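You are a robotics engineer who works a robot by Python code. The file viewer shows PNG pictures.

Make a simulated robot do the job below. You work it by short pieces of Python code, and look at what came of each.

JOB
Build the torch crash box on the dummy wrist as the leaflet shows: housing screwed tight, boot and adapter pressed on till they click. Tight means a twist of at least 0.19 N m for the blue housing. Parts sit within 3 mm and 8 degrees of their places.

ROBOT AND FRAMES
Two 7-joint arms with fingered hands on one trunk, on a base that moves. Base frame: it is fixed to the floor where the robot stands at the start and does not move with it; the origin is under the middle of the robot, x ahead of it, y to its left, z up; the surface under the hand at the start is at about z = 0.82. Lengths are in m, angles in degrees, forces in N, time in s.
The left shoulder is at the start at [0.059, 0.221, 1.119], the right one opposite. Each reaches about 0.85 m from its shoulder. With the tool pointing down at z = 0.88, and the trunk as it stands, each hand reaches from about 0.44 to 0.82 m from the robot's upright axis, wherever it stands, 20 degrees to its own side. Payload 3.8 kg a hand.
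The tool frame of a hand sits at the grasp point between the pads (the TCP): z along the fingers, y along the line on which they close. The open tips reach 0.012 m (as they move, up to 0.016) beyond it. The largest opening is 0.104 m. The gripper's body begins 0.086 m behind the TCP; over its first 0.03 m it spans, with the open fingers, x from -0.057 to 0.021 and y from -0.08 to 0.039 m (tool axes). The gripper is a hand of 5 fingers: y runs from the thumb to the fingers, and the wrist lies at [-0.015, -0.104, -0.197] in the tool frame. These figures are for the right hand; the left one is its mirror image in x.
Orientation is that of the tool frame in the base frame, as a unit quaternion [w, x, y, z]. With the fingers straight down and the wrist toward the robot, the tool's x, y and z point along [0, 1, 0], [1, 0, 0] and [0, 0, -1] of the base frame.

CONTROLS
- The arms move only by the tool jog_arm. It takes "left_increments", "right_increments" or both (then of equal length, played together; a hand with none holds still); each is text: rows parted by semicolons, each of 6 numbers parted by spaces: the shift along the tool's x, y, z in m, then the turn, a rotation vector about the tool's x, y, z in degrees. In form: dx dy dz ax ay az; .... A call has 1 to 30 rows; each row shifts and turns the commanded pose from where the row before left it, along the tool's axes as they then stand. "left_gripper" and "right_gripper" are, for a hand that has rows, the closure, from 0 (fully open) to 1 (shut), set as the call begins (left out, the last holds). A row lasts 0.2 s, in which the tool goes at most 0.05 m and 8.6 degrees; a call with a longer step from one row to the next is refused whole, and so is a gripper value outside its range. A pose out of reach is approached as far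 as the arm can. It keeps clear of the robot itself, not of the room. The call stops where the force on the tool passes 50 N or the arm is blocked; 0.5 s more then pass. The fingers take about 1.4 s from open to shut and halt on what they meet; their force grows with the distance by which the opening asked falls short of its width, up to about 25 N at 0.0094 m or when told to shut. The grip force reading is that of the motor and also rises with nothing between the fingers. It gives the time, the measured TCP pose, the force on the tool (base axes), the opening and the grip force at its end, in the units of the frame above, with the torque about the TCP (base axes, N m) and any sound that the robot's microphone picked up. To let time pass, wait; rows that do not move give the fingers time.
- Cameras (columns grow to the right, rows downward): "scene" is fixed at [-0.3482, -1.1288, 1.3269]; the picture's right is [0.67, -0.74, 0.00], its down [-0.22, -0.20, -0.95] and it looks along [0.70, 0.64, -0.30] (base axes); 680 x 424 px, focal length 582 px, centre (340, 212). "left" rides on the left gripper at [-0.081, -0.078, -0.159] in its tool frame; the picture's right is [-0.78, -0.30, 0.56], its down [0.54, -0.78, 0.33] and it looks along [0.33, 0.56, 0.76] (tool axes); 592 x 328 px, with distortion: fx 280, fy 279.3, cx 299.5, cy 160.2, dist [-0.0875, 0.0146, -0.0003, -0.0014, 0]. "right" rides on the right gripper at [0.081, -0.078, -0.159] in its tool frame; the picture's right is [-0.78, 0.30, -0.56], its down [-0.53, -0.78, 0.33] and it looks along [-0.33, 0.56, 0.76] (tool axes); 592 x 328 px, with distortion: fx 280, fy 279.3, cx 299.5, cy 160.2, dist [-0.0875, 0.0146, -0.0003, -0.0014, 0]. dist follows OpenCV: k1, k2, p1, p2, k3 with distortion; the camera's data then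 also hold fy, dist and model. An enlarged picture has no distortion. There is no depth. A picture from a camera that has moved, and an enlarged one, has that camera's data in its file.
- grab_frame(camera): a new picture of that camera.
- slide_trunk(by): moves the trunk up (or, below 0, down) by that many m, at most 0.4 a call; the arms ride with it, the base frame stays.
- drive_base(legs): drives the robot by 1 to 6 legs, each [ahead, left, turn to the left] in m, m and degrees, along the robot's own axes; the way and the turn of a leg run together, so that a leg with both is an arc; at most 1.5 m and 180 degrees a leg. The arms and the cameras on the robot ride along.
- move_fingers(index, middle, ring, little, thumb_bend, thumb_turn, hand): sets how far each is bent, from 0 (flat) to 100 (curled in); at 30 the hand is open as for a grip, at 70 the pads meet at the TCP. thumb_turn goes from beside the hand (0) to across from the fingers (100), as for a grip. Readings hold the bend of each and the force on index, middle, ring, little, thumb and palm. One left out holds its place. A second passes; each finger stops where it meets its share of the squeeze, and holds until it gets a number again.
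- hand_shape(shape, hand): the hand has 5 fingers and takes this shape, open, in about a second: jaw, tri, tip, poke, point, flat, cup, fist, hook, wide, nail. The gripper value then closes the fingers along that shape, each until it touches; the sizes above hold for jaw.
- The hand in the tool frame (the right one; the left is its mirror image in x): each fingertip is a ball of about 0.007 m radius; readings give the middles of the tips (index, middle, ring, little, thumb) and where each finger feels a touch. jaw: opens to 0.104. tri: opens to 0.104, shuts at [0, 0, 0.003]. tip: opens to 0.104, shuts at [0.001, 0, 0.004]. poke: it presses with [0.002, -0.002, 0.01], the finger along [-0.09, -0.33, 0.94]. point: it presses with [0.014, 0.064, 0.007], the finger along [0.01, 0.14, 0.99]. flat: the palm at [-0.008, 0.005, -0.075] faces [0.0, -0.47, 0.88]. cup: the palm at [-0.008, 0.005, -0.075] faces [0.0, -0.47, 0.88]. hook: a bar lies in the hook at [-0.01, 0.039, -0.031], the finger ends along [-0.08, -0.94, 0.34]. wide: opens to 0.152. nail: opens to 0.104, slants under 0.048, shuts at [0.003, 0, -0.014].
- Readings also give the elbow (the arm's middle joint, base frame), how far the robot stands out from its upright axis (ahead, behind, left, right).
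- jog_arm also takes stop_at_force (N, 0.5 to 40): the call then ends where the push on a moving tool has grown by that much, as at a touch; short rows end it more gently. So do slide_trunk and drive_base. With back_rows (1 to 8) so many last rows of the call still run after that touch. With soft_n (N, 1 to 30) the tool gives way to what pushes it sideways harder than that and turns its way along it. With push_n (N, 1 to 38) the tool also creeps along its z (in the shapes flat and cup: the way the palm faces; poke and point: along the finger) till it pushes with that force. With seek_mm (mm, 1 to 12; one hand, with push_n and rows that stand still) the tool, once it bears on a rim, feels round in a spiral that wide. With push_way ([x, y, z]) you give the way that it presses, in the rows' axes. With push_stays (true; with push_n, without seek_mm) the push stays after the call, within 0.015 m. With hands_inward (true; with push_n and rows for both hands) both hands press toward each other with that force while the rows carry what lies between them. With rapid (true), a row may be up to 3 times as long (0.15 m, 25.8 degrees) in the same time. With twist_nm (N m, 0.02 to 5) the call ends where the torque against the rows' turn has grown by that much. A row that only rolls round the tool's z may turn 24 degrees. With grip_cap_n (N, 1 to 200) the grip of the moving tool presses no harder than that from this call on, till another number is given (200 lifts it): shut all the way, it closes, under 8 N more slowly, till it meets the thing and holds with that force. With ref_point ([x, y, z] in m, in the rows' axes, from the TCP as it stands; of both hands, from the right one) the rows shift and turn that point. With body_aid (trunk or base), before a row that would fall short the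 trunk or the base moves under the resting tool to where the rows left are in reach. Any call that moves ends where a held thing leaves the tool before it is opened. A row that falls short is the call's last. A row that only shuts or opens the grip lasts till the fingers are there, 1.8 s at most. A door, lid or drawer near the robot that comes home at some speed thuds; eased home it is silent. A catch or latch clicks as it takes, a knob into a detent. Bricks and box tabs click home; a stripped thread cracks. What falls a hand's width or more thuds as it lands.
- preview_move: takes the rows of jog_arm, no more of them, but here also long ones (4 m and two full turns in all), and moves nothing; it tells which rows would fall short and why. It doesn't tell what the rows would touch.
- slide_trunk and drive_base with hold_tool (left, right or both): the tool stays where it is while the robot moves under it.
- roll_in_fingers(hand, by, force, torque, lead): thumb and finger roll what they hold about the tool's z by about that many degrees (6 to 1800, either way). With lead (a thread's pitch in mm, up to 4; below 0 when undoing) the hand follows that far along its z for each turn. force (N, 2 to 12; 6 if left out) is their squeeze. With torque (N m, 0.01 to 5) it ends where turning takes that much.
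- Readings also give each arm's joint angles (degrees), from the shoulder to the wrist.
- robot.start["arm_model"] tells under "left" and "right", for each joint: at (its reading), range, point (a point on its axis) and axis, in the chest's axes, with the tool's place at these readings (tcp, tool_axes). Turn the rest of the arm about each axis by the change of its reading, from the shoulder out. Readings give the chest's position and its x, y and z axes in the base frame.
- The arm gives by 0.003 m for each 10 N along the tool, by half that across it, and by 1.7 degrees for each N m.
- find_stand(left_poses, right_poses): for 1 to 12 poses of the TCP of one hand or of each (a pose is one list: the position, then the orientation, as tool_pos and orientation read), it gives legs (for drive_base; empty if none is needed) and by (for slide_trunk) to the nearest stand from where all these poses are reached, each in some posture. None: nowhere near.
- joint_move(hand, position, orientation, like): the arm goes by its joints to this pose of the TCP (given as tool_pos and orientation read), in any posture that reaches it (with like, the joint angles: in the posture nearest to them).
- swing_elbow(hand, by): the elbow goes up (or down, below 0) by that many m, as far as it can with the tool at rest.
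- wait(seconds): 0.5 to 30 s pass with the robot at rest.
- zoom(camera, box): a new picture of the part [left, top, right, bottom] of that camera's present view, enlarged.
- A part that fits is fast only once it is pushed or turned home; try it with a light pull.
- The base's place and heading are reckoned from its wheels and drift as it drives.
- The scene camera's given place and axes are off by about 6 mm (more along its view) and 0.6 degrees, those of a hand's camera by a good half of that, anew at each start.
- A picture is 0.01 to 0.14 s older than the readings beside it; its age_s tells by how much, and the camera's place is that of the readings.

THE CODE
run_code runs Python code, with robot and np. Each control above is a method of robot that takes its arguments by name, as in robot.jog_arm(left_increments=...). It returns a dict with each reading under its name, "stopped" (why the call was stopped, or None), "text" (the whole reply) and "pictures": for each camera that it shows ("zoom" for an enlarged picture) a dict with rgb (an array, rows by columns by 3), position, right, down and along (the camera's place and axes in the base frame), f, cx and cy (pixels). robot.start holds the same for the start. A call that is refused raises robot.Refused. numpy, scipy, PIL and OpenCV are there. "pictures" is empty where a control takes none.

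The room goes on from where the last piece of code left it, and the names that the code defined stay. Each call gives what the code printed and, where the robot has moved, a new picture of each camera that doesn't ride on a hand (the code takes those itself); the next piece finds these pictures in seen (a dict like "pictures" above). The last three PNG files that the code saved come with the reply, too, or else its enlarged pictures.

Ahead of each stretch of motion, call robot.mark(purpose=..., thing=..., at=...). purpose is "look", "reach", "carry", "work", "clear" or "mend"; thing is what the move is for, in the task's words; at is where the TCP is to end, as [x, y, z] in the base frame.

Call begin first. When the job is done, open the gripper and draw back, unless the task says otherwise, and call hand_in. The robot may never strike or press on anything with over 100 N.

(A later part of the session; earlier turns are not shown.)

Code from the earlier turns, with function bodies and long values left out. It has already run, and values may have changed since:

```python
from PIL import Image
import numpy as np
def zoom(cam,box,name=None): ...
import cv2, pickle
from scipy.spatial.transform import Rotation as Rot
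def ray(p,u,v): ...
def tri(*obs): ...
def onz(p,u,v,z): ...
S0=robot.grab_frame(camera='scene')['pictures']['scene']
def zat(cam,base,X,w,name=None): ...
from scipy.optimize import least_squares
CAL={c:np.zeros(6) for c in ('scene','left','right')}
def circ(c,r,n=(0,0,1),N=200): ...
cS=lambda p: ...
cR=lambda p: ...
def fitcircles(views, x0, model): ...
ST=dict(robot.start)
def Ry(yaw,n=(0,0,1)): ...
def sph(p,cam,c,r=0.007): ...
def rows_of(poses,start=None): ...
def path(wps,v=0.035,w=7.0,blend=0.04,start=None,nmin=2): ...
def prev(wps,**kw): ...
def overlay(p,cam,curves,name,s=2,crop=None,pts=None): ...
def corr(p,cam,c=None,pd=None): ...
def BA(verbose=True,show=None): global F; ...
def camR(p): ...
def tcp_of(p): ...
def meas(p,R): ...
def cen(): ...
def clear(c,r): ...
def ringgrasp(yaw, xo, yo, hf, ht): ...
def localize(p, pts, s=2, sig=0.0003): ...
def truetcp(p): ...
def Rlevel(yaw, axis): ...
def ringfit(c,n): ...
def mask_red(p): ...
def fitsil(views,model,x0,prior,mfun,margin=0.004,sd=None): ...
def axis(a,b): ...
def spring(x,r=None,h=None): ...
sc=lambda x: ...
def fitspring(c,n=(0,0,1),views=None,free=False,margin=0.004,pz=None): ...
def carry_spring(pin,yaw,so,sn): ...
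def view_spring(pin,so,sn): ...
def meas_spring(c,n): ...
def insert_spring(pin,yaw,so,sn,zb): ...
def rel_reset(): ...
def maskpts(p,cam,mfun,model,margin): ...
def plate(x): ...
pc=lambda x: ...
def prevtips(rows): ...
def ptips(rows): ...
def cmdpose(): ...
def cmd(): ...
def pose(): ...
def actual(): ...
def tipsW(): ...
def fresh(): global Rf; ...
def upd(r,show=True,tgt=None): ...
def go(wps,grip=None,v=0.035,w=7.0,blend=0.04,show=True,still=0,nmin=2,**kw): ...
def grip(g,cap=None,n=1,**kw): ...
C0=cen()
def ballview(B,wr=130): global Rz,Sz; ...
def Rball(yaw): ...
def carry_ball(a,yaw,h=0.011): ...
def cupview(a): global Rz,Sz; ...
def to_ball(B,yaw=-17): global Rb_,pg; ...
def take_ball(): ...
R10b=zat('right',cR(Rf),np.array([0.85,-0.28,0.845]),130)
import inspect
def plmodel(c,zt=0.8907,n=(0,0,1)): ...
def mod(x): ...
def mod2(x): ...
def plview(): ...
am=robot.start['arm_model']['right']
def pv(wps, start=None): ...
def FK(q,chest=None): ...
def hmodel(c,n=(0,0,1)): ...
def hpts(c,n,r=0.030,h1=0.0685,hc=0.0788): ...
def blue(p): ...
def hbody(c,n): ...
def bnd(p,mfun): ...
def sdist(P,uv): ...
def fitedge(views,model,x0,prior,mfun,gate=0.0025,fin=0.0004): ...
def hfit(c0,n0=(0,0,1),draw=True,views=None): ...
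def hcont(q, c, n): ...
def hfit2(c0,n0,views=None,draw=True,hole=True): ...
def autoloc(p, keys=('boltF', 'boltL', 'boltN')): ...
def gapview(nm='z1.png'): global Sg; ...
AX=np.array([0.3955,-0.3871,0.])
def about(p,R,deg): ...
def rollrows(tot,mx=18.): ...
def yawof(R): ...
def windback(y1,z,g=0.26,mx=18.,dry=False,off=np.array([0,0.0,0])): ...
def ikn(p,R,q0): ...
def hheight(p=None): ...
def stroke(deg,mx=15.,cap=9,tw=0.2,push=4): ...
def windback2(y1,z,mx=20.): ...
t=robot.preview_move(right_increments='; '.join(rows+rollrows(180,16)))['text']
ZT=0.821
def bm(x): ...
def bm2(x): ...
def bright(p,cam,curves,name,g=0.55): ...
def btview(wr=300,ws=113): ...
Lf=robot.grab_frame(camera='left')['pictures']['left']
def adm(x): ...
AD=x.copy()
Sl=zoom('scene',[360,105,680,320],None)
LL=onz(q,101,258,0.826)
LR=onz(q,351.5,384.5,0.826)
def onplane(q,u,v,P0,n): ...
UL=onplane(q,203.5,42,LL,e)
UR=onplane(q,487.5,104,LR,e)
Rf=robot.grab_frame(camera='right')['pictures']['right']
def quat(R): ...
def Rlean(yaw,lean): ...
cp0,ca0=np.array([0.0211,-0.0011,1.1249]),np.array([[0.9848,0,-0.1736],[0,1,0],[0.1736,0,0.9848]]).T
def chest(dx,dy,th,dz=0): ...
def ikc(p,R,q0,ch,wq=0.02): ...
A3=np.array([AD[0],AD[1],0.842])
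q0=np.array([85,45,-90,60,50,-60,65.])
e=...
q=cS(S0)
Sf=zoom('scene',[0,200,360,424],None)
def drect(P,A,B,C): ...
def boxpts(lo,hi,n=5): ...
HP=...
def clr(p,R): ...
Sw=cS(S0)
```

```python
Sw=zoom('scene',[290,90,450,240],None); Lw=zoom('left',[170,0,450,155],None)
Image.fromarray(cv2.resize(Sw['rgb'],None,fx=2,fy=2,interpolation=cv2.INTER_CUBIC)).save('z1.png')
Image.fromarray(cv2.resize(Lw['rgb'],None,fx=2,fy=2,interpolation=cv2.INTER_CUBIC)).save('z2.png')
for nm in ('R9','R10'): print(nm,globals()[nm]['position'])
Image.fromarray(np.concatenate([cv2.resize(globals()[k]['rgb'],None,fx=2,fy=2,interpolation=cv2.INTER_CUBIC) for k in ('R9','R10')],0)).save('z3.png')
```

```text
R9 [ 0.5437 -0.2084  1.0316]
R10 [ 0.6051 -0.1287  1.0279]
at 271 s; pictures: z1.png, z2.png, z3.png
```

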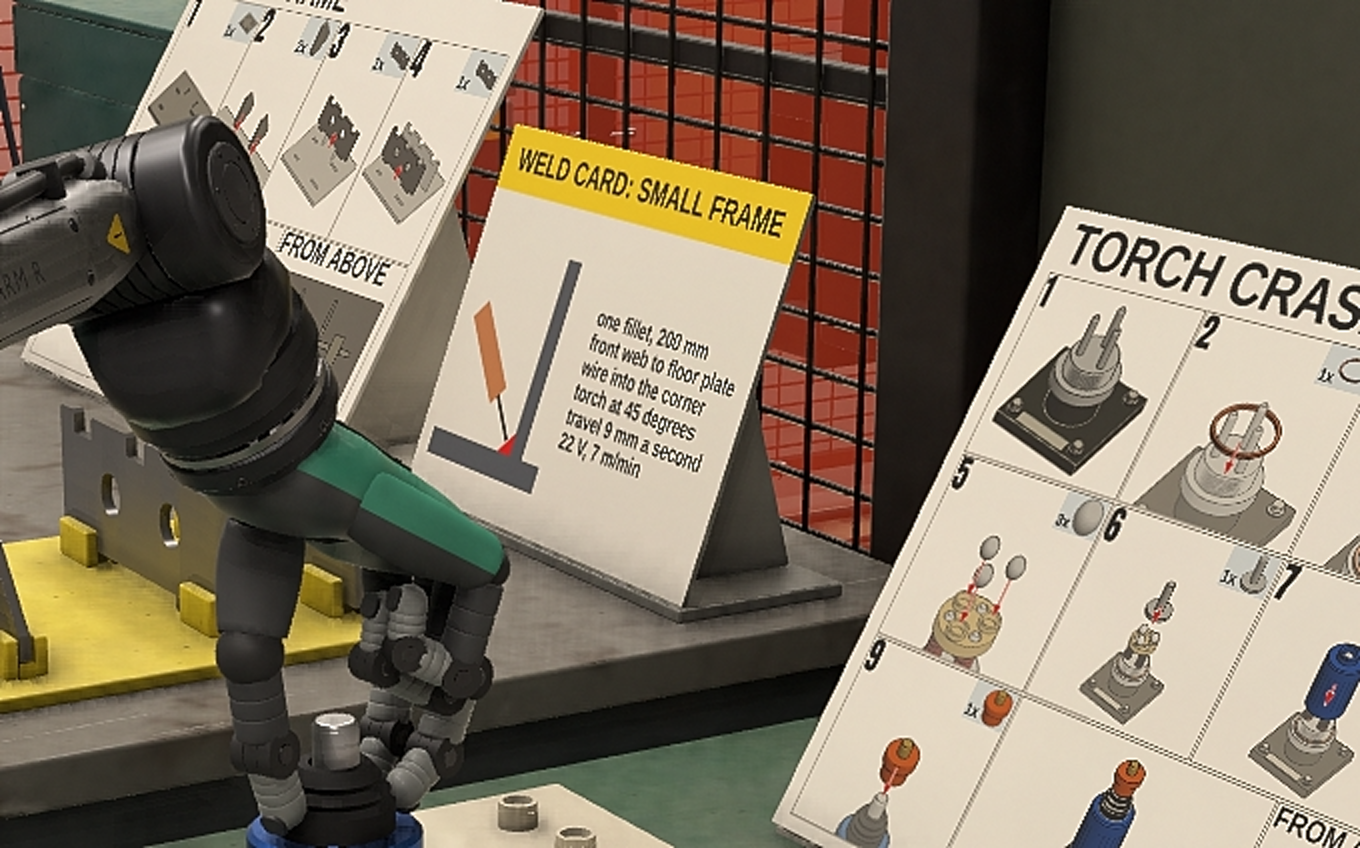

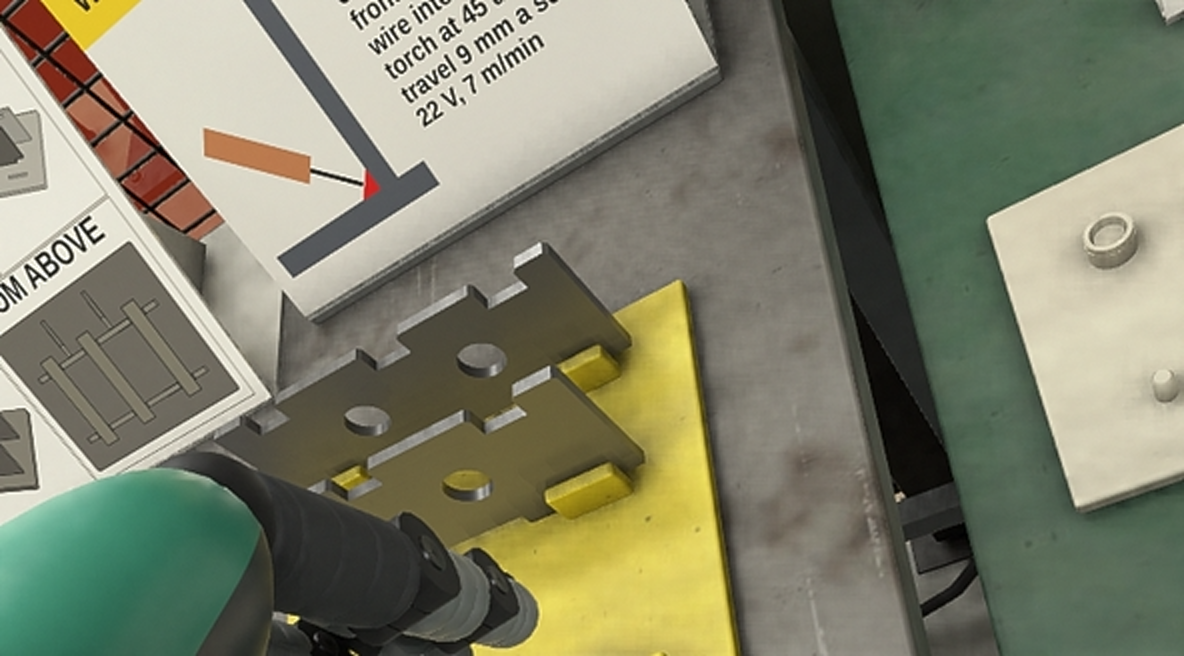

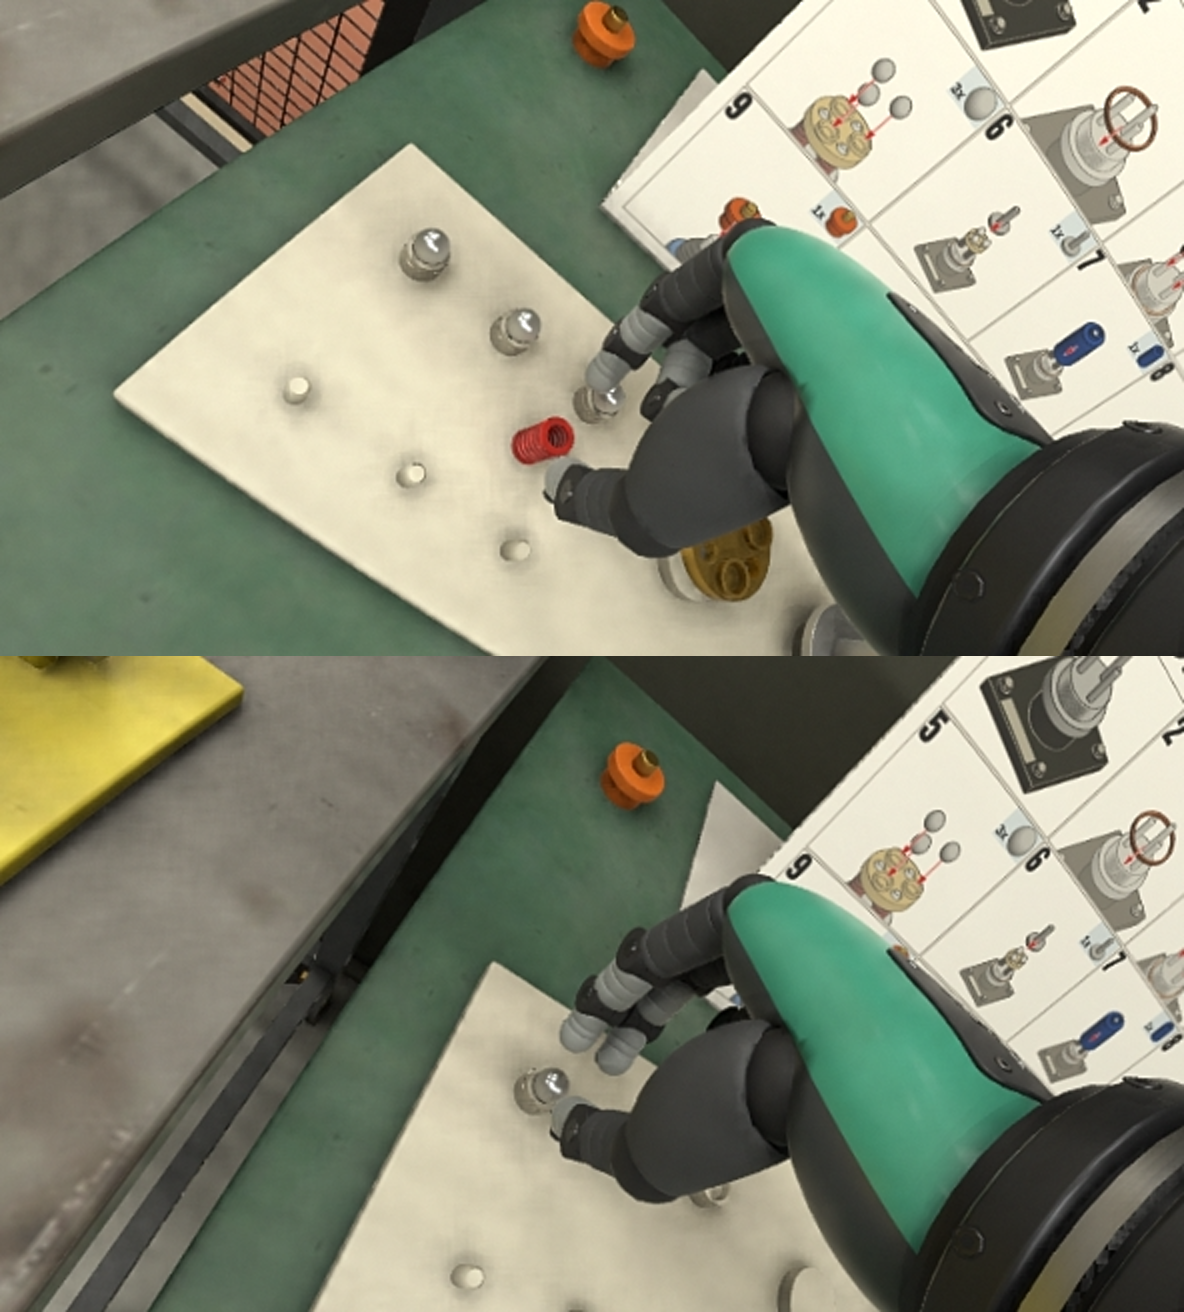

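```python
cw=corr(Sw,'scene'); lw=corr(Lw,'left') if 'left' in CAL else Lw
pairs={'LR':((682,606),(717,66)),'T1':((538,468),(425,162)),'T2':((531,493),(439,184)),'T3':((428,452),(293,277)),'band':((500,188),(87,50)),'leafLL':((774,819),(1165,14))}
WP={}
for k_,(a_,b_) in pairs.items():
    X_,r_=tri((cw,a_[0]/2,a_[1]/2),(lw,b_[0]/2,b_[1]/2)); WP[k_]=X_; print(k_,X_,np.round(r_[0],4))
Pw=np.array([WP[k_] for k_ in ('LR','T1','T2','T3','band')]); nw=np.linalg.svd(Pw-Pw.mean(0))[2][2]
WUR=onplane(cw,811/2,193/2,Pw.mean(0),nw); WUL=onplane(cw,516/2,125/2,Pw.mean(0),nw); WLR=WP['LR']; print('card UR',WUR,'UL',WUL,nw)
zg=WLR[2]-0.006; G1=onz(lw,770/2,0,zg); G2=onz(lw,910/2,656/2,zg); print('grey table edge',G1,G2)
print('plates',onz(lw,683/2,282/2,zg+0.008),onz(lw,543/2,243/2,zg+0.068))
ge=(G1-G2)/np.linalg.norm(G1-G2); gn=np.array([-ge[1],ge[0],0])
def Rtilt(yaw,lean,side): return Ry(yaw)@Rot.from_euler('xy',[-lean,side],degrees=True).as_matrix()
print(Rtilt(0,0,-4)[:,2])
CAMP=np.array([[0.081,-0.078,-0.159]])
def clr2(p,R,el=None):
    P=p+HP@R.T; C=p+CAMP@R.T; wr=p+R@np.array([-0.015,-0.104,-0.197])
    def ob(P): return drect(P,LL,LR,UL),np.minimum(drect(P,WLR,WLR+(WUL-WUR),WUR),drect(P,G2-ge*0.2,G1+ge*0.1,G2-ge*0.2+gn*0.5))
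    a,b=ob(P); a2,b2=ob(C); a3,b3=ob(np.array([wr]))
    return round(float(min(a.min(),a2.min()-0.025,a3.min()-0.055)),3),round(float(min(b.min(),b2.min()-0.025,b3.min()-0.055)),3)
for yaw in (-17,-25):
  for side in (0,-4,-7):
    print(yaw,side,[clr2(A3+[0,0,h],Rtilt(yaw,0,side)) for h in (0,0.03)],[clr2(A3+np.array([-0.957,0.29,0])*s+np.array([0.29,0.957,0])*0.015+[0,0,0.04],Rtilt(yaw,0,side)) for s in (0,0.03,0.06,0.1,0.15)])
```

```text
LR [ 0.867  -0.1575  0.8695] 0.0004
T1 [ 0.9246 -0.0123  0.9044] 0.0004
T2 [ 0.9216 -0.0102  0.8911] 0.0003
T3 [0.9561 0.0967 0.89  ] 0.0001
band [1.0091 0.0909 1.0314] 0.0002
leafLL [ 0.7499 -0.3062  0.827 ] 0.0005
card UR [ 0.9373 -0.1765  1.0666] UL [1.0219 0.0904 1.0651] [-0.8927  0.2849  0.3492]
grey table edge [ 0.8867 -0.1953  0.8635] [ 0.5421 -0.0856  0.8635]
plates [ 0.7585 -0.0893  0.8715] [ 0.7661 -0.0534  0.9315]
[ 0.     -0.0698 -0.9976]
-17 0 [(0.008, 0.061), (0.009, 0.061)] [(0.025, 0.046), (0.025, 0.047), (0.025, 0.047), (0.025, 0.048), (0.039, 0.048)]
-17 -4 [(0.016, 0.059), (0.016, 0.062)] [(0.031, 0.047), (0.028, 0.048), (0.026, 0.048), (0.027, 0.049), (0.041, 0.049)]
-17 -7 [(0.021, 0.056), (0.021, 0.062)] [(0.036, 0.048), (0.03, 0.048), (0.028, 0.049), (0.028, 0.049), (0.043, 0.05)]
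-25 0 [(0.012, 0.051), (0.011, 0.056)] [(0.026, 0.042), (0.022, 0.042), (0.019, 0.042), (0.019, 0.043), (0.041, 0.044)]
-25 -4 [(0.02, 0.045), (0.019, 0.055)] [(0.033, 0.042), (0.029, 0.043), (0.025, 0.043), (0.02, 0.044), (0.044, 0.044)]
-25 -7 [(0.026, 0.041), (0.024, 0.052)] [(0.038, 0.043), (0.031, 0.043), (0.027, 0.044), (0.021, 0.044), (0.045, 0.045)]
at 271 s; pictures: none, as the robot has not moved
```

```python
p,R=cmd()
robot.mark(purpose='clear',thing='black boot',at=[float(p[0]),float(p[1]),1.015])
grip(0.45)
go([(p+[0,0,0.02],R),(np.array([p[0],p[1],1.015]),Ry(-12))],v=0.02,blend=0.01)
Sb2=zat('scene',cS(S0),np.array([C0[0],C0[1],0.925]),130); overlay(Sb2,'scene',[],'z1.png')
if not ST.get('stopped'):
    robot.mark(purpose='reach',thing='orange adapter',at=[float(v) for v in A3])
    r=upd(robot.drive_base(legs=[[0,0,38]]),True,'lost'); print(r['robot x, y, heading'],r['right_elbow'],r['chest position'],r['left_tool_pos'])
```

```text
t 272.9 stop None cmd [ 0.3963 -0.3876  0.9545] err [0.9 1.9 0.9] yaw -1.9 z [-0.06  -0.013] F [0.4, -0.5, -0.9] T [0.0, 0.01, -0.05] w 0.0576 ff [0.0, 0.1, 0.0, 0.0, 0.1, 0.0] J [83.8, 109.9, -67.5, 133.2, 81.9, -61.9, 30.2]
  >> ['roll: [70.0, -130.0]'] None
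  tips [[0.0093, 0.0361, 0.0045], [-0.0098, 0.0353, 0.0038], [0.0001, -0.0359, 0.0038]]
t 274.4 stop None cmd [ 0.3963 -0.3876  1.015 ] err [1.8 2.2 1.4] yaw -12.0 z [ 0.003 -0.004] F [0.1, 0.4, 0.2] T [0.03, -0.02, -0.02] w 0.0577 ff [0.0, 0.1, 0.1, 0.0, 0.0, 0.0] J [86.7, 108.9, -58.2, 134.4, 82.3, -71.9, 41.9]
  >> ['roll: [50.0, -130.0]'] None
t 276.5 stop None cmd [ 0.5503 -0.0668  1.016 ] err [0.3 1.4 0.3] yaw 25.3 z [ 0.003 -0.005] F [-0.6, -0.3, 0.2] T [0.0, -0.02, -0.04] w 0.0577 ff [0.0, 0.0, 0.0, 0.0, 0.0, 0.0] J [86.7, 108.9, -58.1, 134.4, 82.4, -72.1, 41.8]
[-0.0018, 0.0019, 37.1] [0.3014, -0.4059, 1.1456] [0.017, 0.0129, 1.1223] [0.3631, 0.2315, 1.0806]
at 276 s; pictures: scene, z1.png
```

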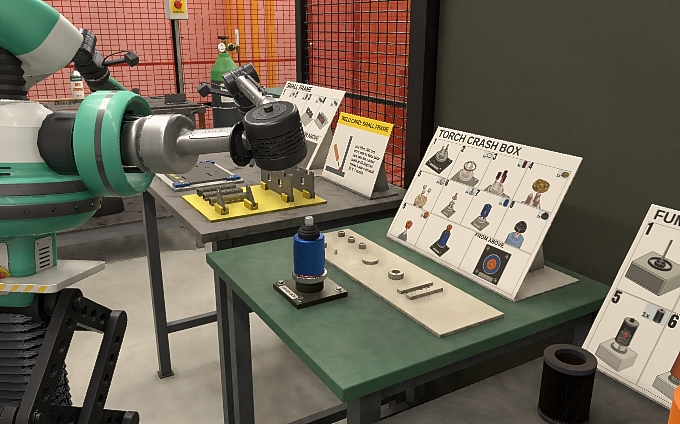

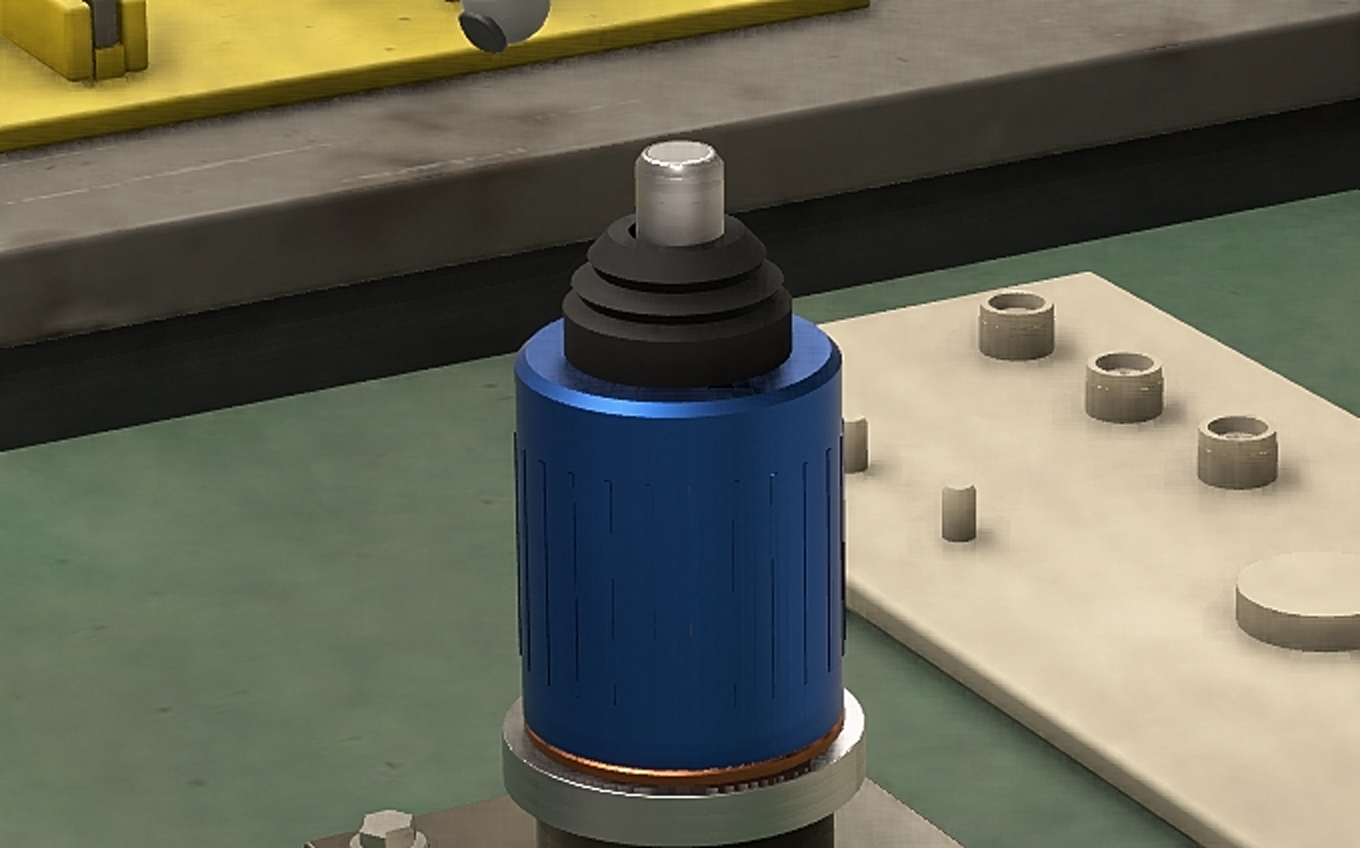

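```python
Rf=robot.grab_frame(camera='right')['pictures']['right']
print({k:np.round(v,4) for k,v in F.items()})
Rz=zat('right',cR(Rf),np.array([0.68,-0.22,0.83]),330)
overlay(Rz,'right',[circ(*m) for m in adm(AD)],'z1.png',pts=[v for k,v in F.items()]+[LL])
Image.fromarray(cv2.resize(Rf['rgb'],None,fx=2,fy=2,interpolation=cv2.INTER_CUBIC)).save('z2.png')
```

```text
{'ball1': array([ 0.6643, -0.2307,  0.8438]), 'ball2': array([ 0.6498, -0.2764,  0.8438]), 'ball3': array([ 0.6354, -0.3223,  0.8438]), 'barA': array([ 0.4997, -0.523 ,  0.8366]), 'barB': array([ 0.4954, -0.5355,  0.8364]), 'barC': array([ 0.4904, -0.5516,  0.8365]), 'barD': array([ 0.4866, -0.5645,  0.8362]), 'barE': array([ 0.5712, -0.5591,  0.837 ]), 'barF': array([ 0.5752, -0.5468,  0.8365]), 'barG': array([ 0.566 , -0.5755,  0.8368]), 'barH': array([ 0.5622, -0.5878,  0.8363]), 'boltF': array([ 0.4479, -0.3596,  0.8387]), 'boltL': array([ 0.3678, -0.3348,  0.839 ]), 'boltN': array([ 0.3429, -0.4145,  0.8389]), 'boltR': array([ 0.4228, -0.4395,  0.8389]), 'boot': array([ 0.444 , -0.2457,  0.8437]), 'cupA': array([ 0.6014, -0.387 ,  0.8485]), 'cupB': array([ 0.6007, -0.4147,  0.8483]), 'cupC': array([ 0.577 , -0.4003,  0.8485]), 'holeAB': array([ 0.6089, -0.4012,  0.8449]), 'holeBC': array([ 0.5849, -0.4145,  0.845 ]), 'holeCA': array([ 0.5853, -0.3868,  0.845 ]), 'labA': array([ 0.3673, -0.3462,  0.8333]), 'labB': array([ 0.3541, -0.342 ,  0.8336]), 'labC': array([ 0.3358, -0.4014,  0.8334]), 'leaf': array([ 0.7478, -0.3067,  0.8265]), 'peg1': array([ 0.5956, -0.2093,  0.8406]), 'peg2': array([ 0.5813, -0.255 ,  0.8405]), 'peg3': array([ 0.567 , -0.3006,  0.8407]), 'pinA': array([ 0.3919, -0.3716,  0.9158]), 'pinB': array([ 0.4108, -0.3919,  0.9157]), 'pinC': array([ 0.3838, -0.398 ,  0.9157]), 'plung':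 array([ 0.555 , -0.4791,  0.8907]), 'sp1': array([ 0.6075, -0.2976,  0.854 ]), 'sp2': array([ 0.5195, -0.4469,  0.8542]), 'trayA': array([ 0.5766, -0.1626,  0.8277]), 'trayB': array([ 0.7181, -0.2066,  0.8277])}
at 276 s; pictures: z1.png, z2.png
```

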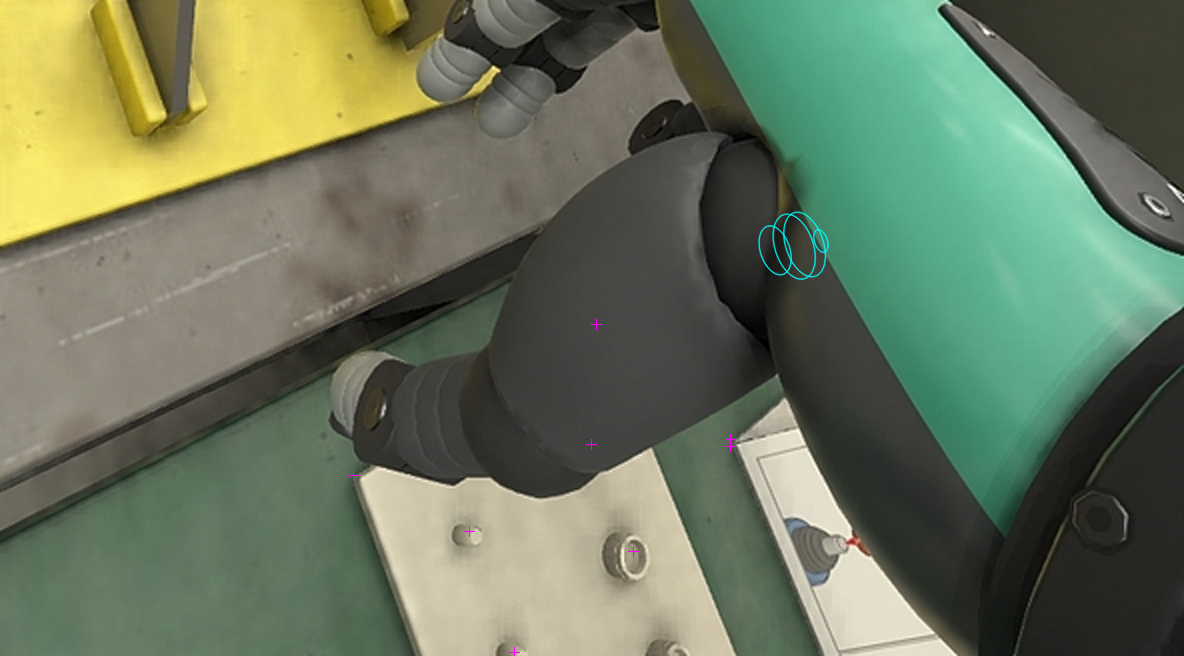

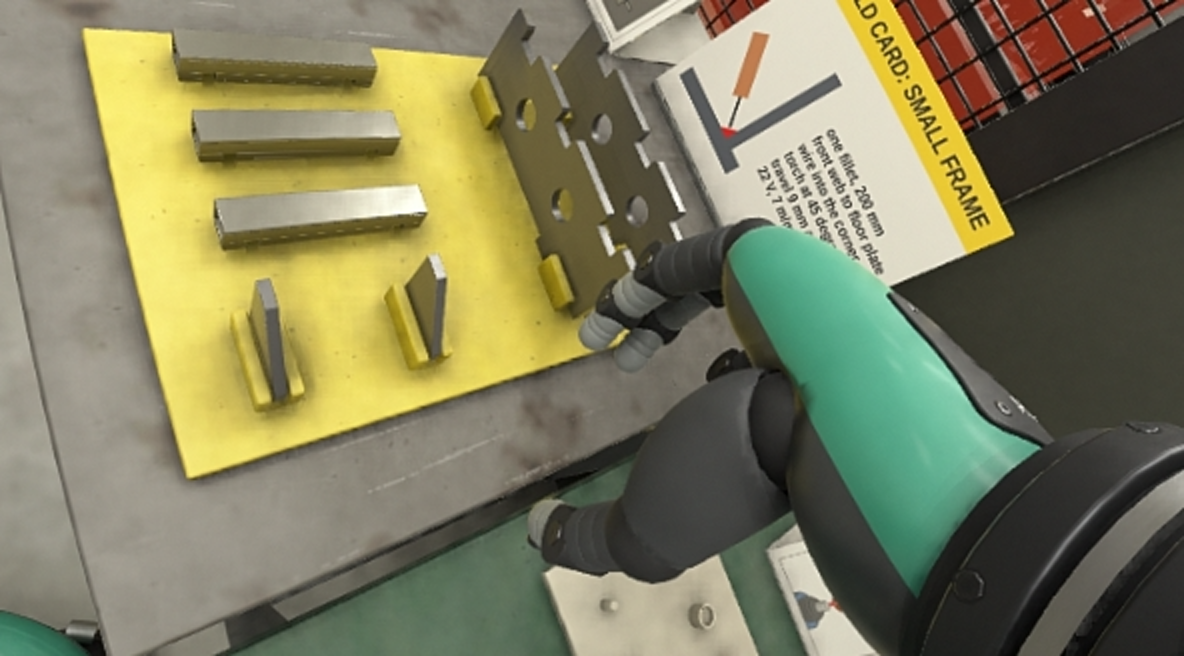

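```python
Rg=Rtilt(-20,0,-3); al=np.array([0.957,-0.29,0]); lf=np.array([0.29,0.957,0])
pre=A3-al*0.02+lf*0.015+[0,0,0.04]
wps=[(A3-al*0.16+lf*0.03+[0,0,0.09],Rtilt(-14,0,-2)),(A3-al*0.08+lf*0.02+[0,0,0.05],Rg),(pre,Rg)]
ch=(np.array(ST['chest position']),np.array(ST['chest axes']).T); q=np.array(ST['right_joint angles']); ps=path(wps,v=0.03,blend=0.03); ok=True
for i,(p_,R_) in enumerate(ps+[(A3,Rg)]):
    q,e_=ikc(p_,R_,q,ch); el=elbow_of(q,ch); df=np.linalg.norm(el-[AX[0],AX[1],0.978]); cl=clr2(p_,R_); ok&=df>0.1 and min(cl)>0.012
    if i%2==0 or i>=len(ps)-1: print(np.round(p_,3),np.round(q),round(e_,1),'elbow',np.round(el,3),'d_fix %.3f'%df,cl)
t=robot.preview_move(right_increments=rows_of(ps+[(A3,Rg)]))['text']; print(ok,t[:300])
if ok and t.startswith('every'):
    go(wps,grip=0.44,v=0.03,blend=0.03); print(ST['right_elbow'])
    Rf=robot.grab_frame(camera='right')['pictures']['right']; Rz=zat('right',cR(Rf),A3,220); tw=tipsW()
    overlay(Rz,'right',[circ(*m) for m in adm(AD)]+[sph(Rz,'right',tw[i]) for i in (0,1,4)],'z1.png')
    Image.fromarray(cv2.resize(Rf['rgb'],None,fx=2,fy=2,interpolation=cv2.INTER_CUBIC)).save('z2.png')
```

```text
Traceback (most recent call last):
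  File "code151", line 6, in <module>
    q,e_=ikc(p_,R_,q,ch); el=elbow_of(q,ch); df=np.linalg.norm(el-[AX[0],AX[1],0.978]); cl=clr2(p_,R_); ok&=df>0.1 and min(cl)>0.012
                             ^^^^^^^^
NameError: name 'elbow_of' is not defined
at 276 s; pictures: none, as the robot has not moved
```

```python
def elbow_of(q,ch):
    P=np.array(am['point']); A=np.array(am['axis']); T=np.eye(4)
    for i in range(3):
        Ri=Rot.from_rotvec(A[i]/np.linalg.norm(A[i])*np.radians(q[i]-am['at'][i])).as_matrix(); Ti=np.eye(4); Ti[:3,:3]=Ri; Ti[:3,3]=P[i]-Ri@P[i]; T=T@Ti
    return ch[0]+ch[1]@(T[:3,:3]@P[3]+T[:3,3])
q=np.array(ST['right_joint angles']); print(elbow_of(q,ch),ST['right_elbow']); ok=True
for i,(p_,R_) in enumerate(ps+[(A3,Rg)]):
    q,e_=ikc(p_,R_,q,ch); el=elbow_of(q,ch); df=np.linalg.norm(el-[AX[0],AX[1],0.978]); cl=clr2(p_,R_); ok&=bool(df>0.1 and min(cl)>0.012)
    if i%2==0 or i>=len(ps)-1: print(np.round(p_,3),np.round(q),round(e_,1),'elbow',np.round(el,3),'d_fix %.3f'%df,cl)
t=robot.preview_move(right_increments=rows_of(ps+[(A3,Rg)]))['text']; print(ok,t[:300])
def adview(X,w=220,cv=None):
    global Rf,Rz
    Rf=robot.grab_frame(camera='right')['pictures']['right']; Rz=zat('right',cR(Rf),X,w); tw=tipsW()
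    overlay(Rz,'right',(cv if cv is not None else [circ(*m) for m in adm(AD)])+[sph(Rz,'right',tw[i]) for i in (0,1,4)],'z1.png')
    Image.fromarray(cv2.resize(Rf['rgb'],None,fx=2,fy=2,interpolation=cv2.INTER_CUBIC)).save('z2.png')
if ok and t.startswith('every'):
    go(wps,grip=0.44,v=0.03,blend=0.03); print(ST['right_elbow']); adview(A3)
```

```text
[ 0.3023 -0.405   1.1473] [0.3014, -0.4059, 1.1456]
[ 0.559 -0.073  1.012] [ 86. 109. -59. 133.  81. -72.  43.] 0.0 elbow [ 0.302 -0.405  1.148] d_fix 0.195 (0.297, 0.136)
[ 0.598 -0.103  0.993] [ 83. 109. -62. 128.  75. -70.  47.] 0.0 elbow [ 0.305 -0.403  1.149] d_fix 0.194 (0.242, 0.117)
[ 0.642 -0.137  0.972] [ 81. 106. -64. 120.  69. -70.  52.] 0.0 elbow [ 0.317 -0.398  1.147] d_fix 0.187 (0.183, 0.096)
[ 0.685 -0.17   0.951] [ 79. 103. -66. 111.  64. -70.  56.] 0.0 elbow [ 0.334 -0.389  1.14 ] d_fix 0.173 (0.126, 0.075)
[ 0.729 -0.201  0.929] [ 77.  97. -67. 100.  60. -71.  60.] 0.0 elbow [ 0.358 -0.374  1.129] d_fix 0.156 (0.072, 0.061)
[ 0.777 -0.223  0.904] [ 76.  89. -68.  85.  58. -68.  57.] 0.0 elbow [ 0.385 -0.351  1.113] d_fix 0.140 (0.033, 0.049)
[ 0.828 -0.245  0.887] [ 78.  79. -67.  66.  57. -65.  49.] 0.0 elbow [ 0.415 -0.316  1.095] d_fix 0.138 (0.029, 0.045)
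[ 0.855 -0.255  0.882] [ 80.  73. -67.  53.  57. -62.  42.] 0.0 elbow [ 0.432 -0.29   1.087] d_fix 0.151 (0.029, 0.046)
[ 0.87  -0.276  0.842] [ 77.  67. -67.  41.  59. -55.  37.] 0.0 elbow [ 0.443 -0.266  1.073] d_fix 0.161 (0.017, 0.055)
True every row is in reach
right fingertips at the last pose, as now bent (base frame): [[0.906, -0.28, 0.838], [0.9, -0.297, 0.838], [0.855, -0.294, 0.898], [0.85, -0.305, 0.906], [0.835, -0.263, 0.839]]
t 280.4 stop None cmd [ 0.8548 -0.2554  0.882 ] err [0.5 0.2 1.7] yaw -20.2 z [-0.02  -0.048] F [0.7, -0.2, 0.2] T [0.02, -0.02, 0.01] w 0.0577 ff [0.1, 0.0, 0.1, 0.0, 0.0, 0.0] J [79.8, 73.1, -66.1, 53.8, 56.7, -62.8, 42.2]
  >> ['roll: [40.0, -50.0]'] None
[0.4309, -0.2869, 1.0853]
at 280 s; pictures: scene, z1.png, z2.png
```

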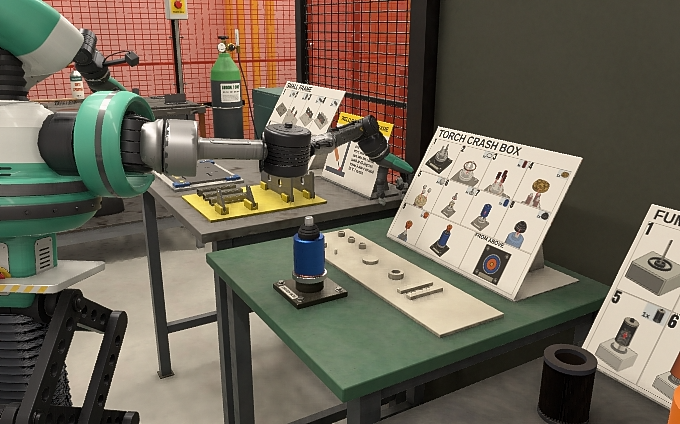

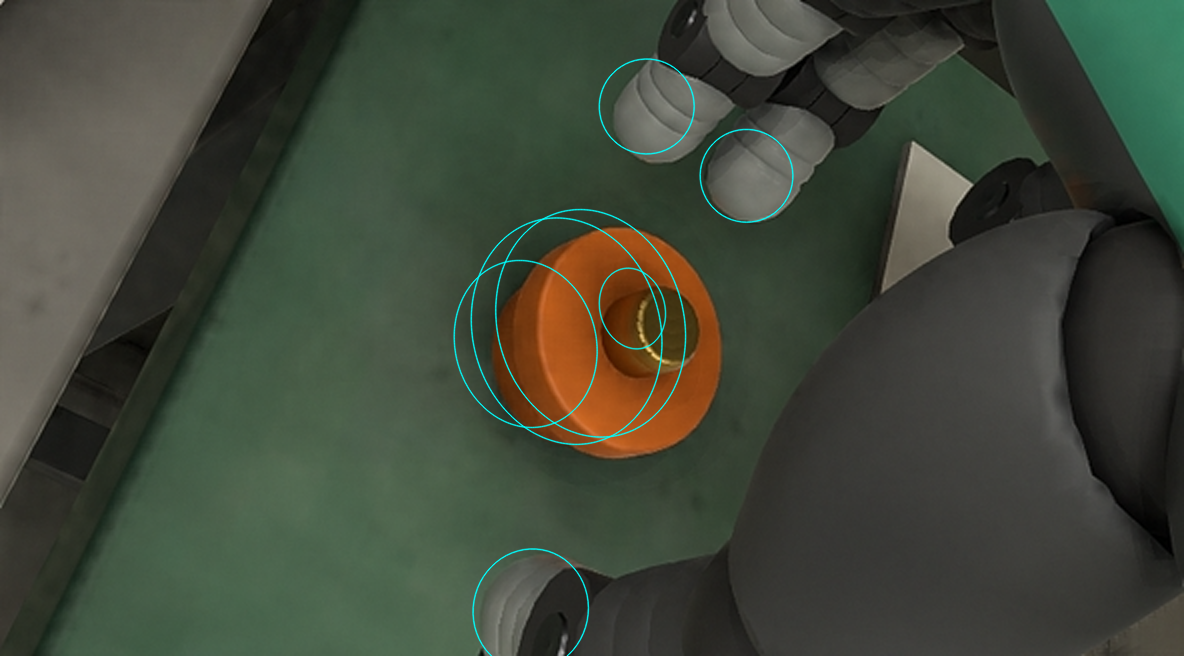

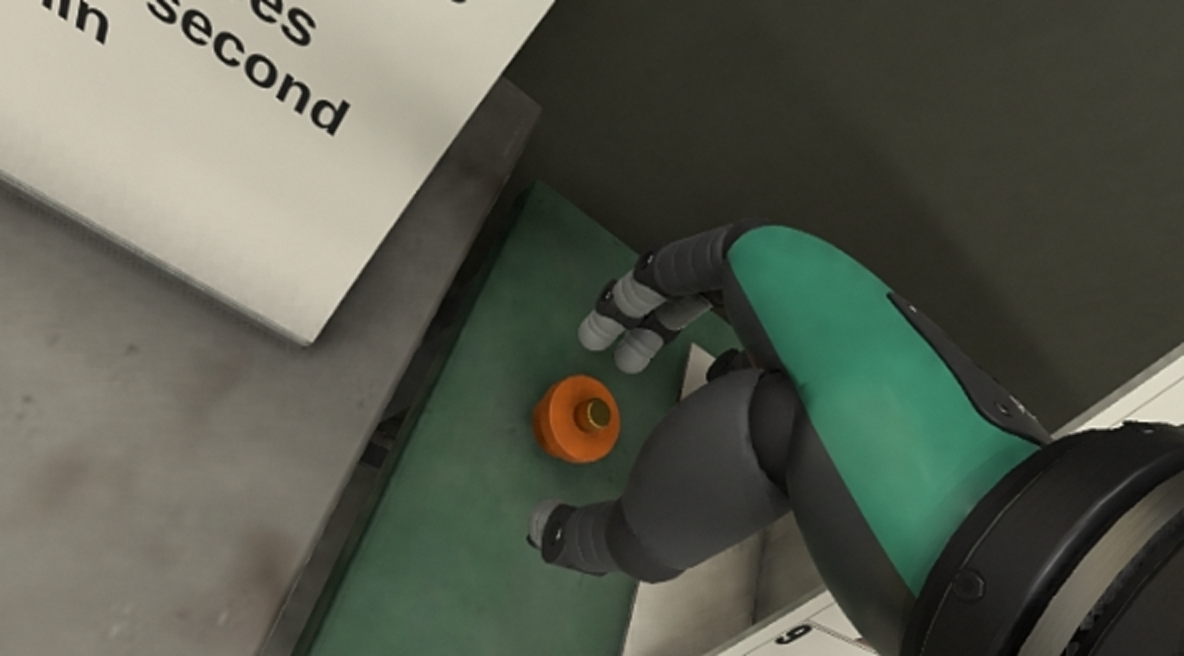

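```python
views=[(Rz,'right',2,{0:[(493,350),(500,390),(530,428),(505,305)],1:[(514,335),(525,390),(570,445),(530,278)],2:[(539,325),(548,385),(590,440),(560,250),(620,228),(690,265),(721,350),(700,420),(640,455)],3:[(642,325),(662,289),(698,330),(675,362)]})]
x,rms=fitcircles(views,AD+np.array([-0.004,-0.007,0,0,0,0,0,0]),adm); print(np.round(x,4),rms)
x2,rms=fitcircles(views,AD[:2]+np.array([-0.004,-0.007]),lambda y:adm(np.r_[y,AD[2:7],0.0055])); print(np.round(x2,4),rms)
overlay(Rz,'right',[circ(*m) for m in adm(x)],'z1.png')
q=corr(Rz,'right'); fc=onz(q,913/2,143/2,0.824); q=corr(Rf,'right'); fe=onz(q,625/2,654/2,0.824); print('foot corner',fc,fe,'lateral gaps',(np.r_[x[:2],0]-fc)@lf,(np.r_[x[:2],0]-fe)@lf,'old',(A3-LL)@lf)
print(tcp_of(Rz)[0],actual()[0],tcp_of(Rf)[0])
```

```text
[ 0.8681 -0.2835  0.0149  0.0147  0.0194  0.0207  0.0316  0.0059] 0.23714327398125382
[ 0.868  -0.2833] 0.35250669486931413
foot corner [ 0.9296 -0.3721  0.824 ] [ 0.7687 -0.3211  0.824 ] lateral gaps 0.06697483176741288 0.06480612241342658 old 0.06787092001990512
[ 0.8555 -0.2553  0.8843] [ 0.8553 -0.2552  0.8837] [ 0.8555 -0.2553  0.8843]
at 280 s; pictures: z1.png
```

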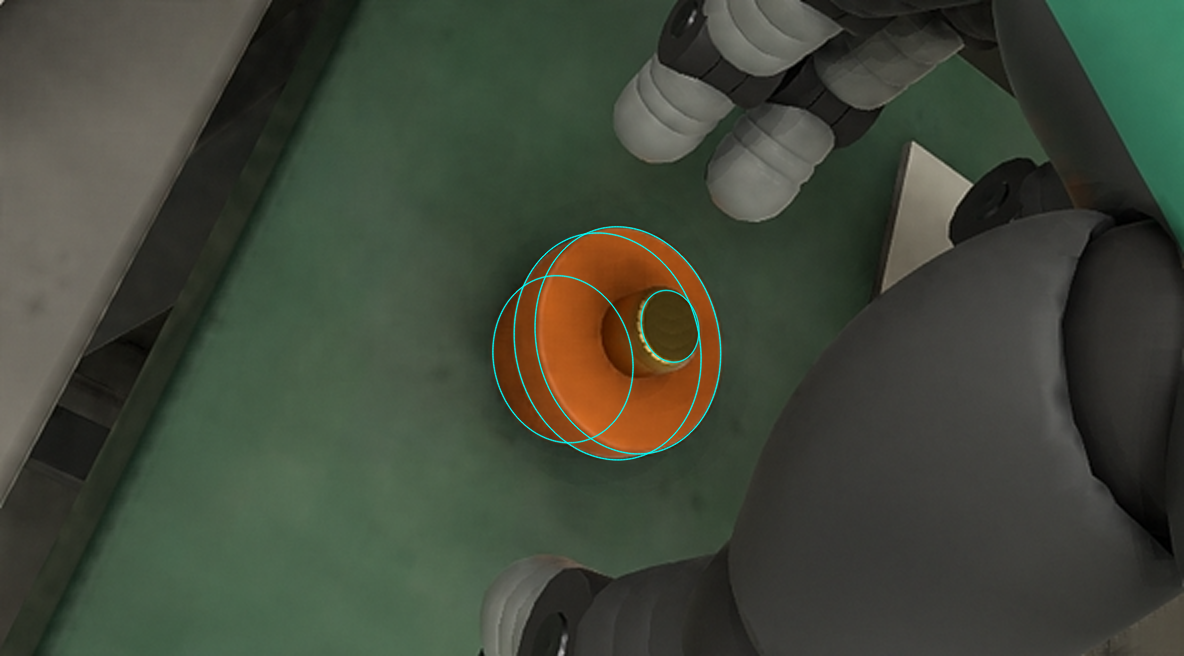

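```python
AD=x.copy(); AD[3]=0.0142; AD[5]=0.021; AD[6]=0.032
A4=np.array([AD[0],AD[1],ZT+0.0178])-Rg@np.array([0,0,0.0035])
wps=[(A4+lf*0.006+[0,0,0.022],Rg),(A4,Rg)]
r=prev(wps,v=0.008,blend=0.012)
if r['text'].startswith('every'):
    go(wps,grip=0.48,v=0.008,blend=0.012,stop_at_force=4); adview(A4)
    p,Ra=actual(); print(Ra.T@(np.array([AD[0],AD[1],ZT+0.0178])-p))
```

```text
9 every row is in reach
right fingertips at the last pose, as now bent (base frame): [[0.905, -0.287, 0.838], [0.899, -0.304, 0.839], [0.854, -0.302, 0.899], [0.849, -0.312, 0.906], [0.833, -0.271, 0.839]]
t 283.3 stop None cmd [ 0.8681 -0.2833  0.8423] err [-0.5  1.2  1. ] yaw -20.1 z [-0.021 -0.046] F [0.3, 0.2, -0.5] T [-0.01, -0.01, -0.05] w 0.0534 ff [0.1, 0.1, 0.0, 0.0, 0.0, 0.0] J [76.5, 68.6, -65.2, 41.5, 59.4, -55.2, 35.9]
  >> ['roll: [30.0, -30.0]'] None
[-0.0009  0.0009  0.0045]
at 283 s; pictures: scene, z1.png, z2.png
```

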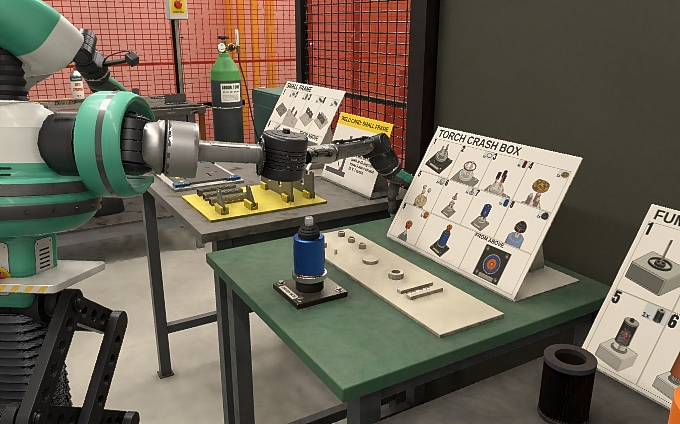

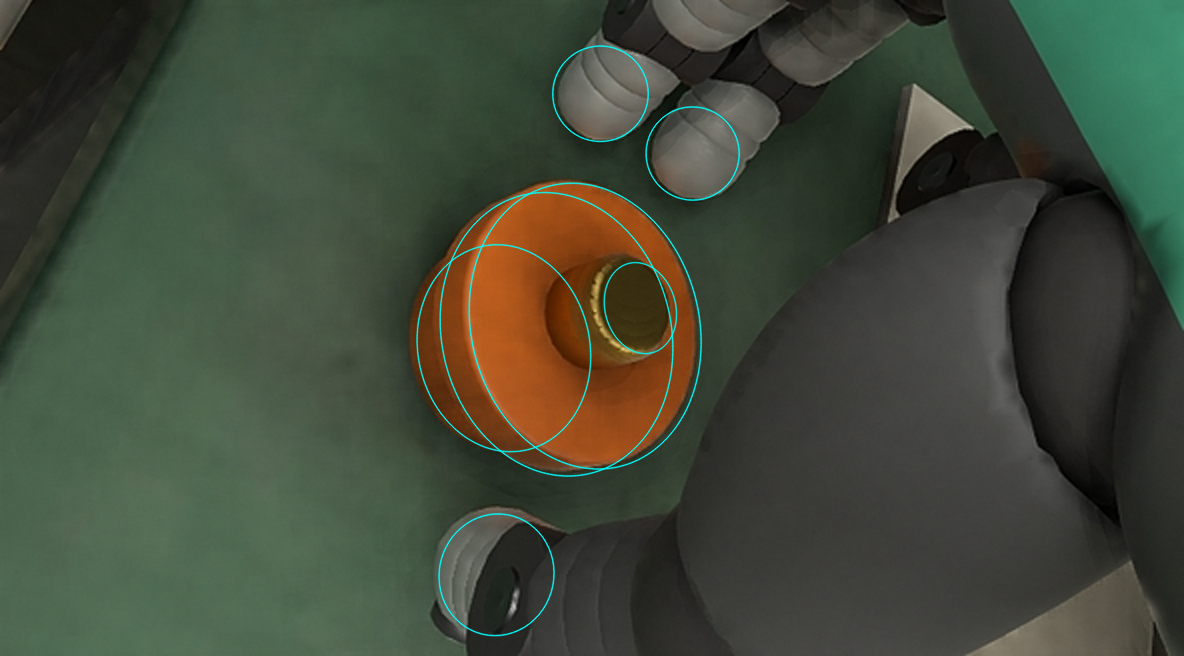

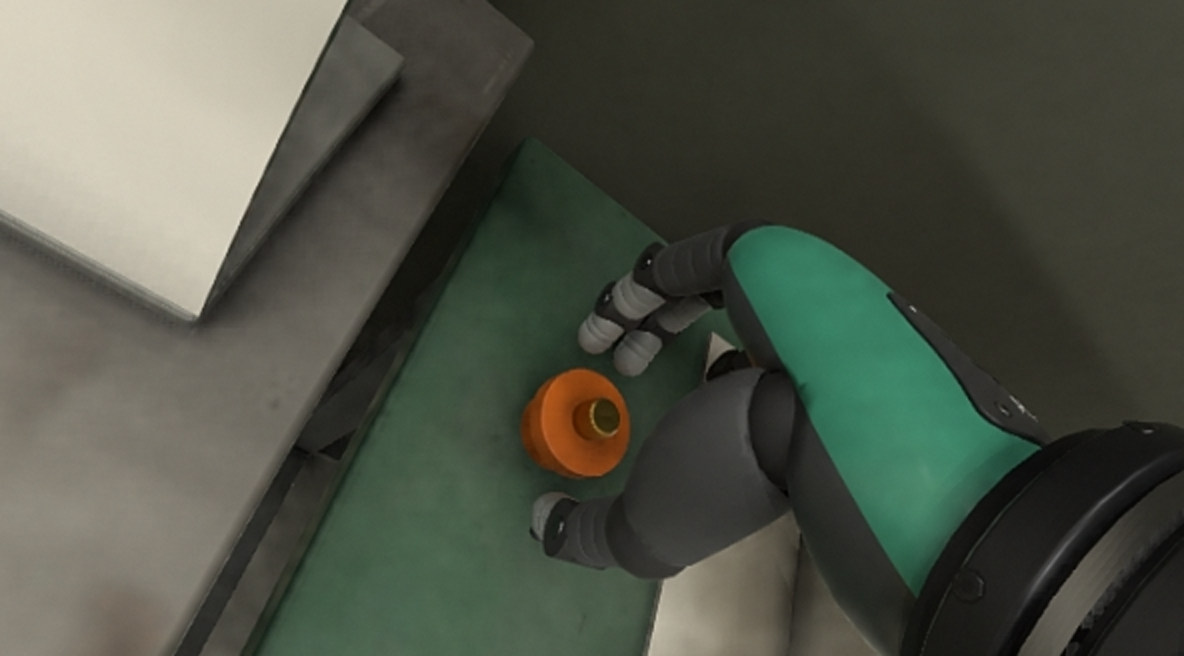

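```python
p,R=cmd(); q_=p+[0,0,-0.0011]
upd(robot.jog_arm(right_increments=rows_of([(q_,R)]*6),right_gripper=1.0,grip_cap_n=7),True,(q_,R))
ff=ST['right_finger forces']
if ff[4]>2 and ff[0]>0.5 and ff[1]>0.5:
    robot.mark(purpose='carry',thing='orange adapter',at=[float(AX[0]),float(AX[1]),0.99])
    p,R=cmd(); go([(p+lf*0.005+[0,0,0.016],R)],v=0.006)
p,Ra=actual(); adview(p,cv=[])
```

```text
t 284.9 stop None cmd [ 0.8681 -0.2833  0.8412] err [-0.5  0.7 -0.2] yaw -20.0 z [-0.019 -0.047] F [0.2, -0.1, 0.7] T [-0.01, -0.01, 0.0] w 0.028 ff [3.9, 1.6, 0.1, 0.0, 5.9, 0.0] J [76.3, 68.6, -65.2, 41.5, 59.5, -55.0, 35.9]
  >> ['roll: [30.0, -30.0]'] [[0.0079, 0.0179, 0.0051], [-0.0069, 0.0164, 0.0039], None, None, [-0.0004, -0.0185, 0.0043]]
t 286.4 stop None cmd [ 0.8696 -0.2785  0.8572] err [ 1.1  0.2 -0.1] yaw -20.1 z [-0.02  -0.049] F [-0.1, -0.3, 0.1] T [0.0, 0.0, 0.01] w 0.0292 ff [4.5, 2.6, 0.0, 0.0, 7.2, 0.1] J [78.5, 68.1, -64.6, 41.1, 58.3, -57.1, 35.0]
  >> ['roll: [30.0, -30.0]'] [[0.0082, 0.0172, 0.0053], [-0.007, 0.0158, 0.0037], None, None, [0.0003, -0.0182, 0.0043]]
at 286 s; pictures: scene, z1.png, z2.png
```

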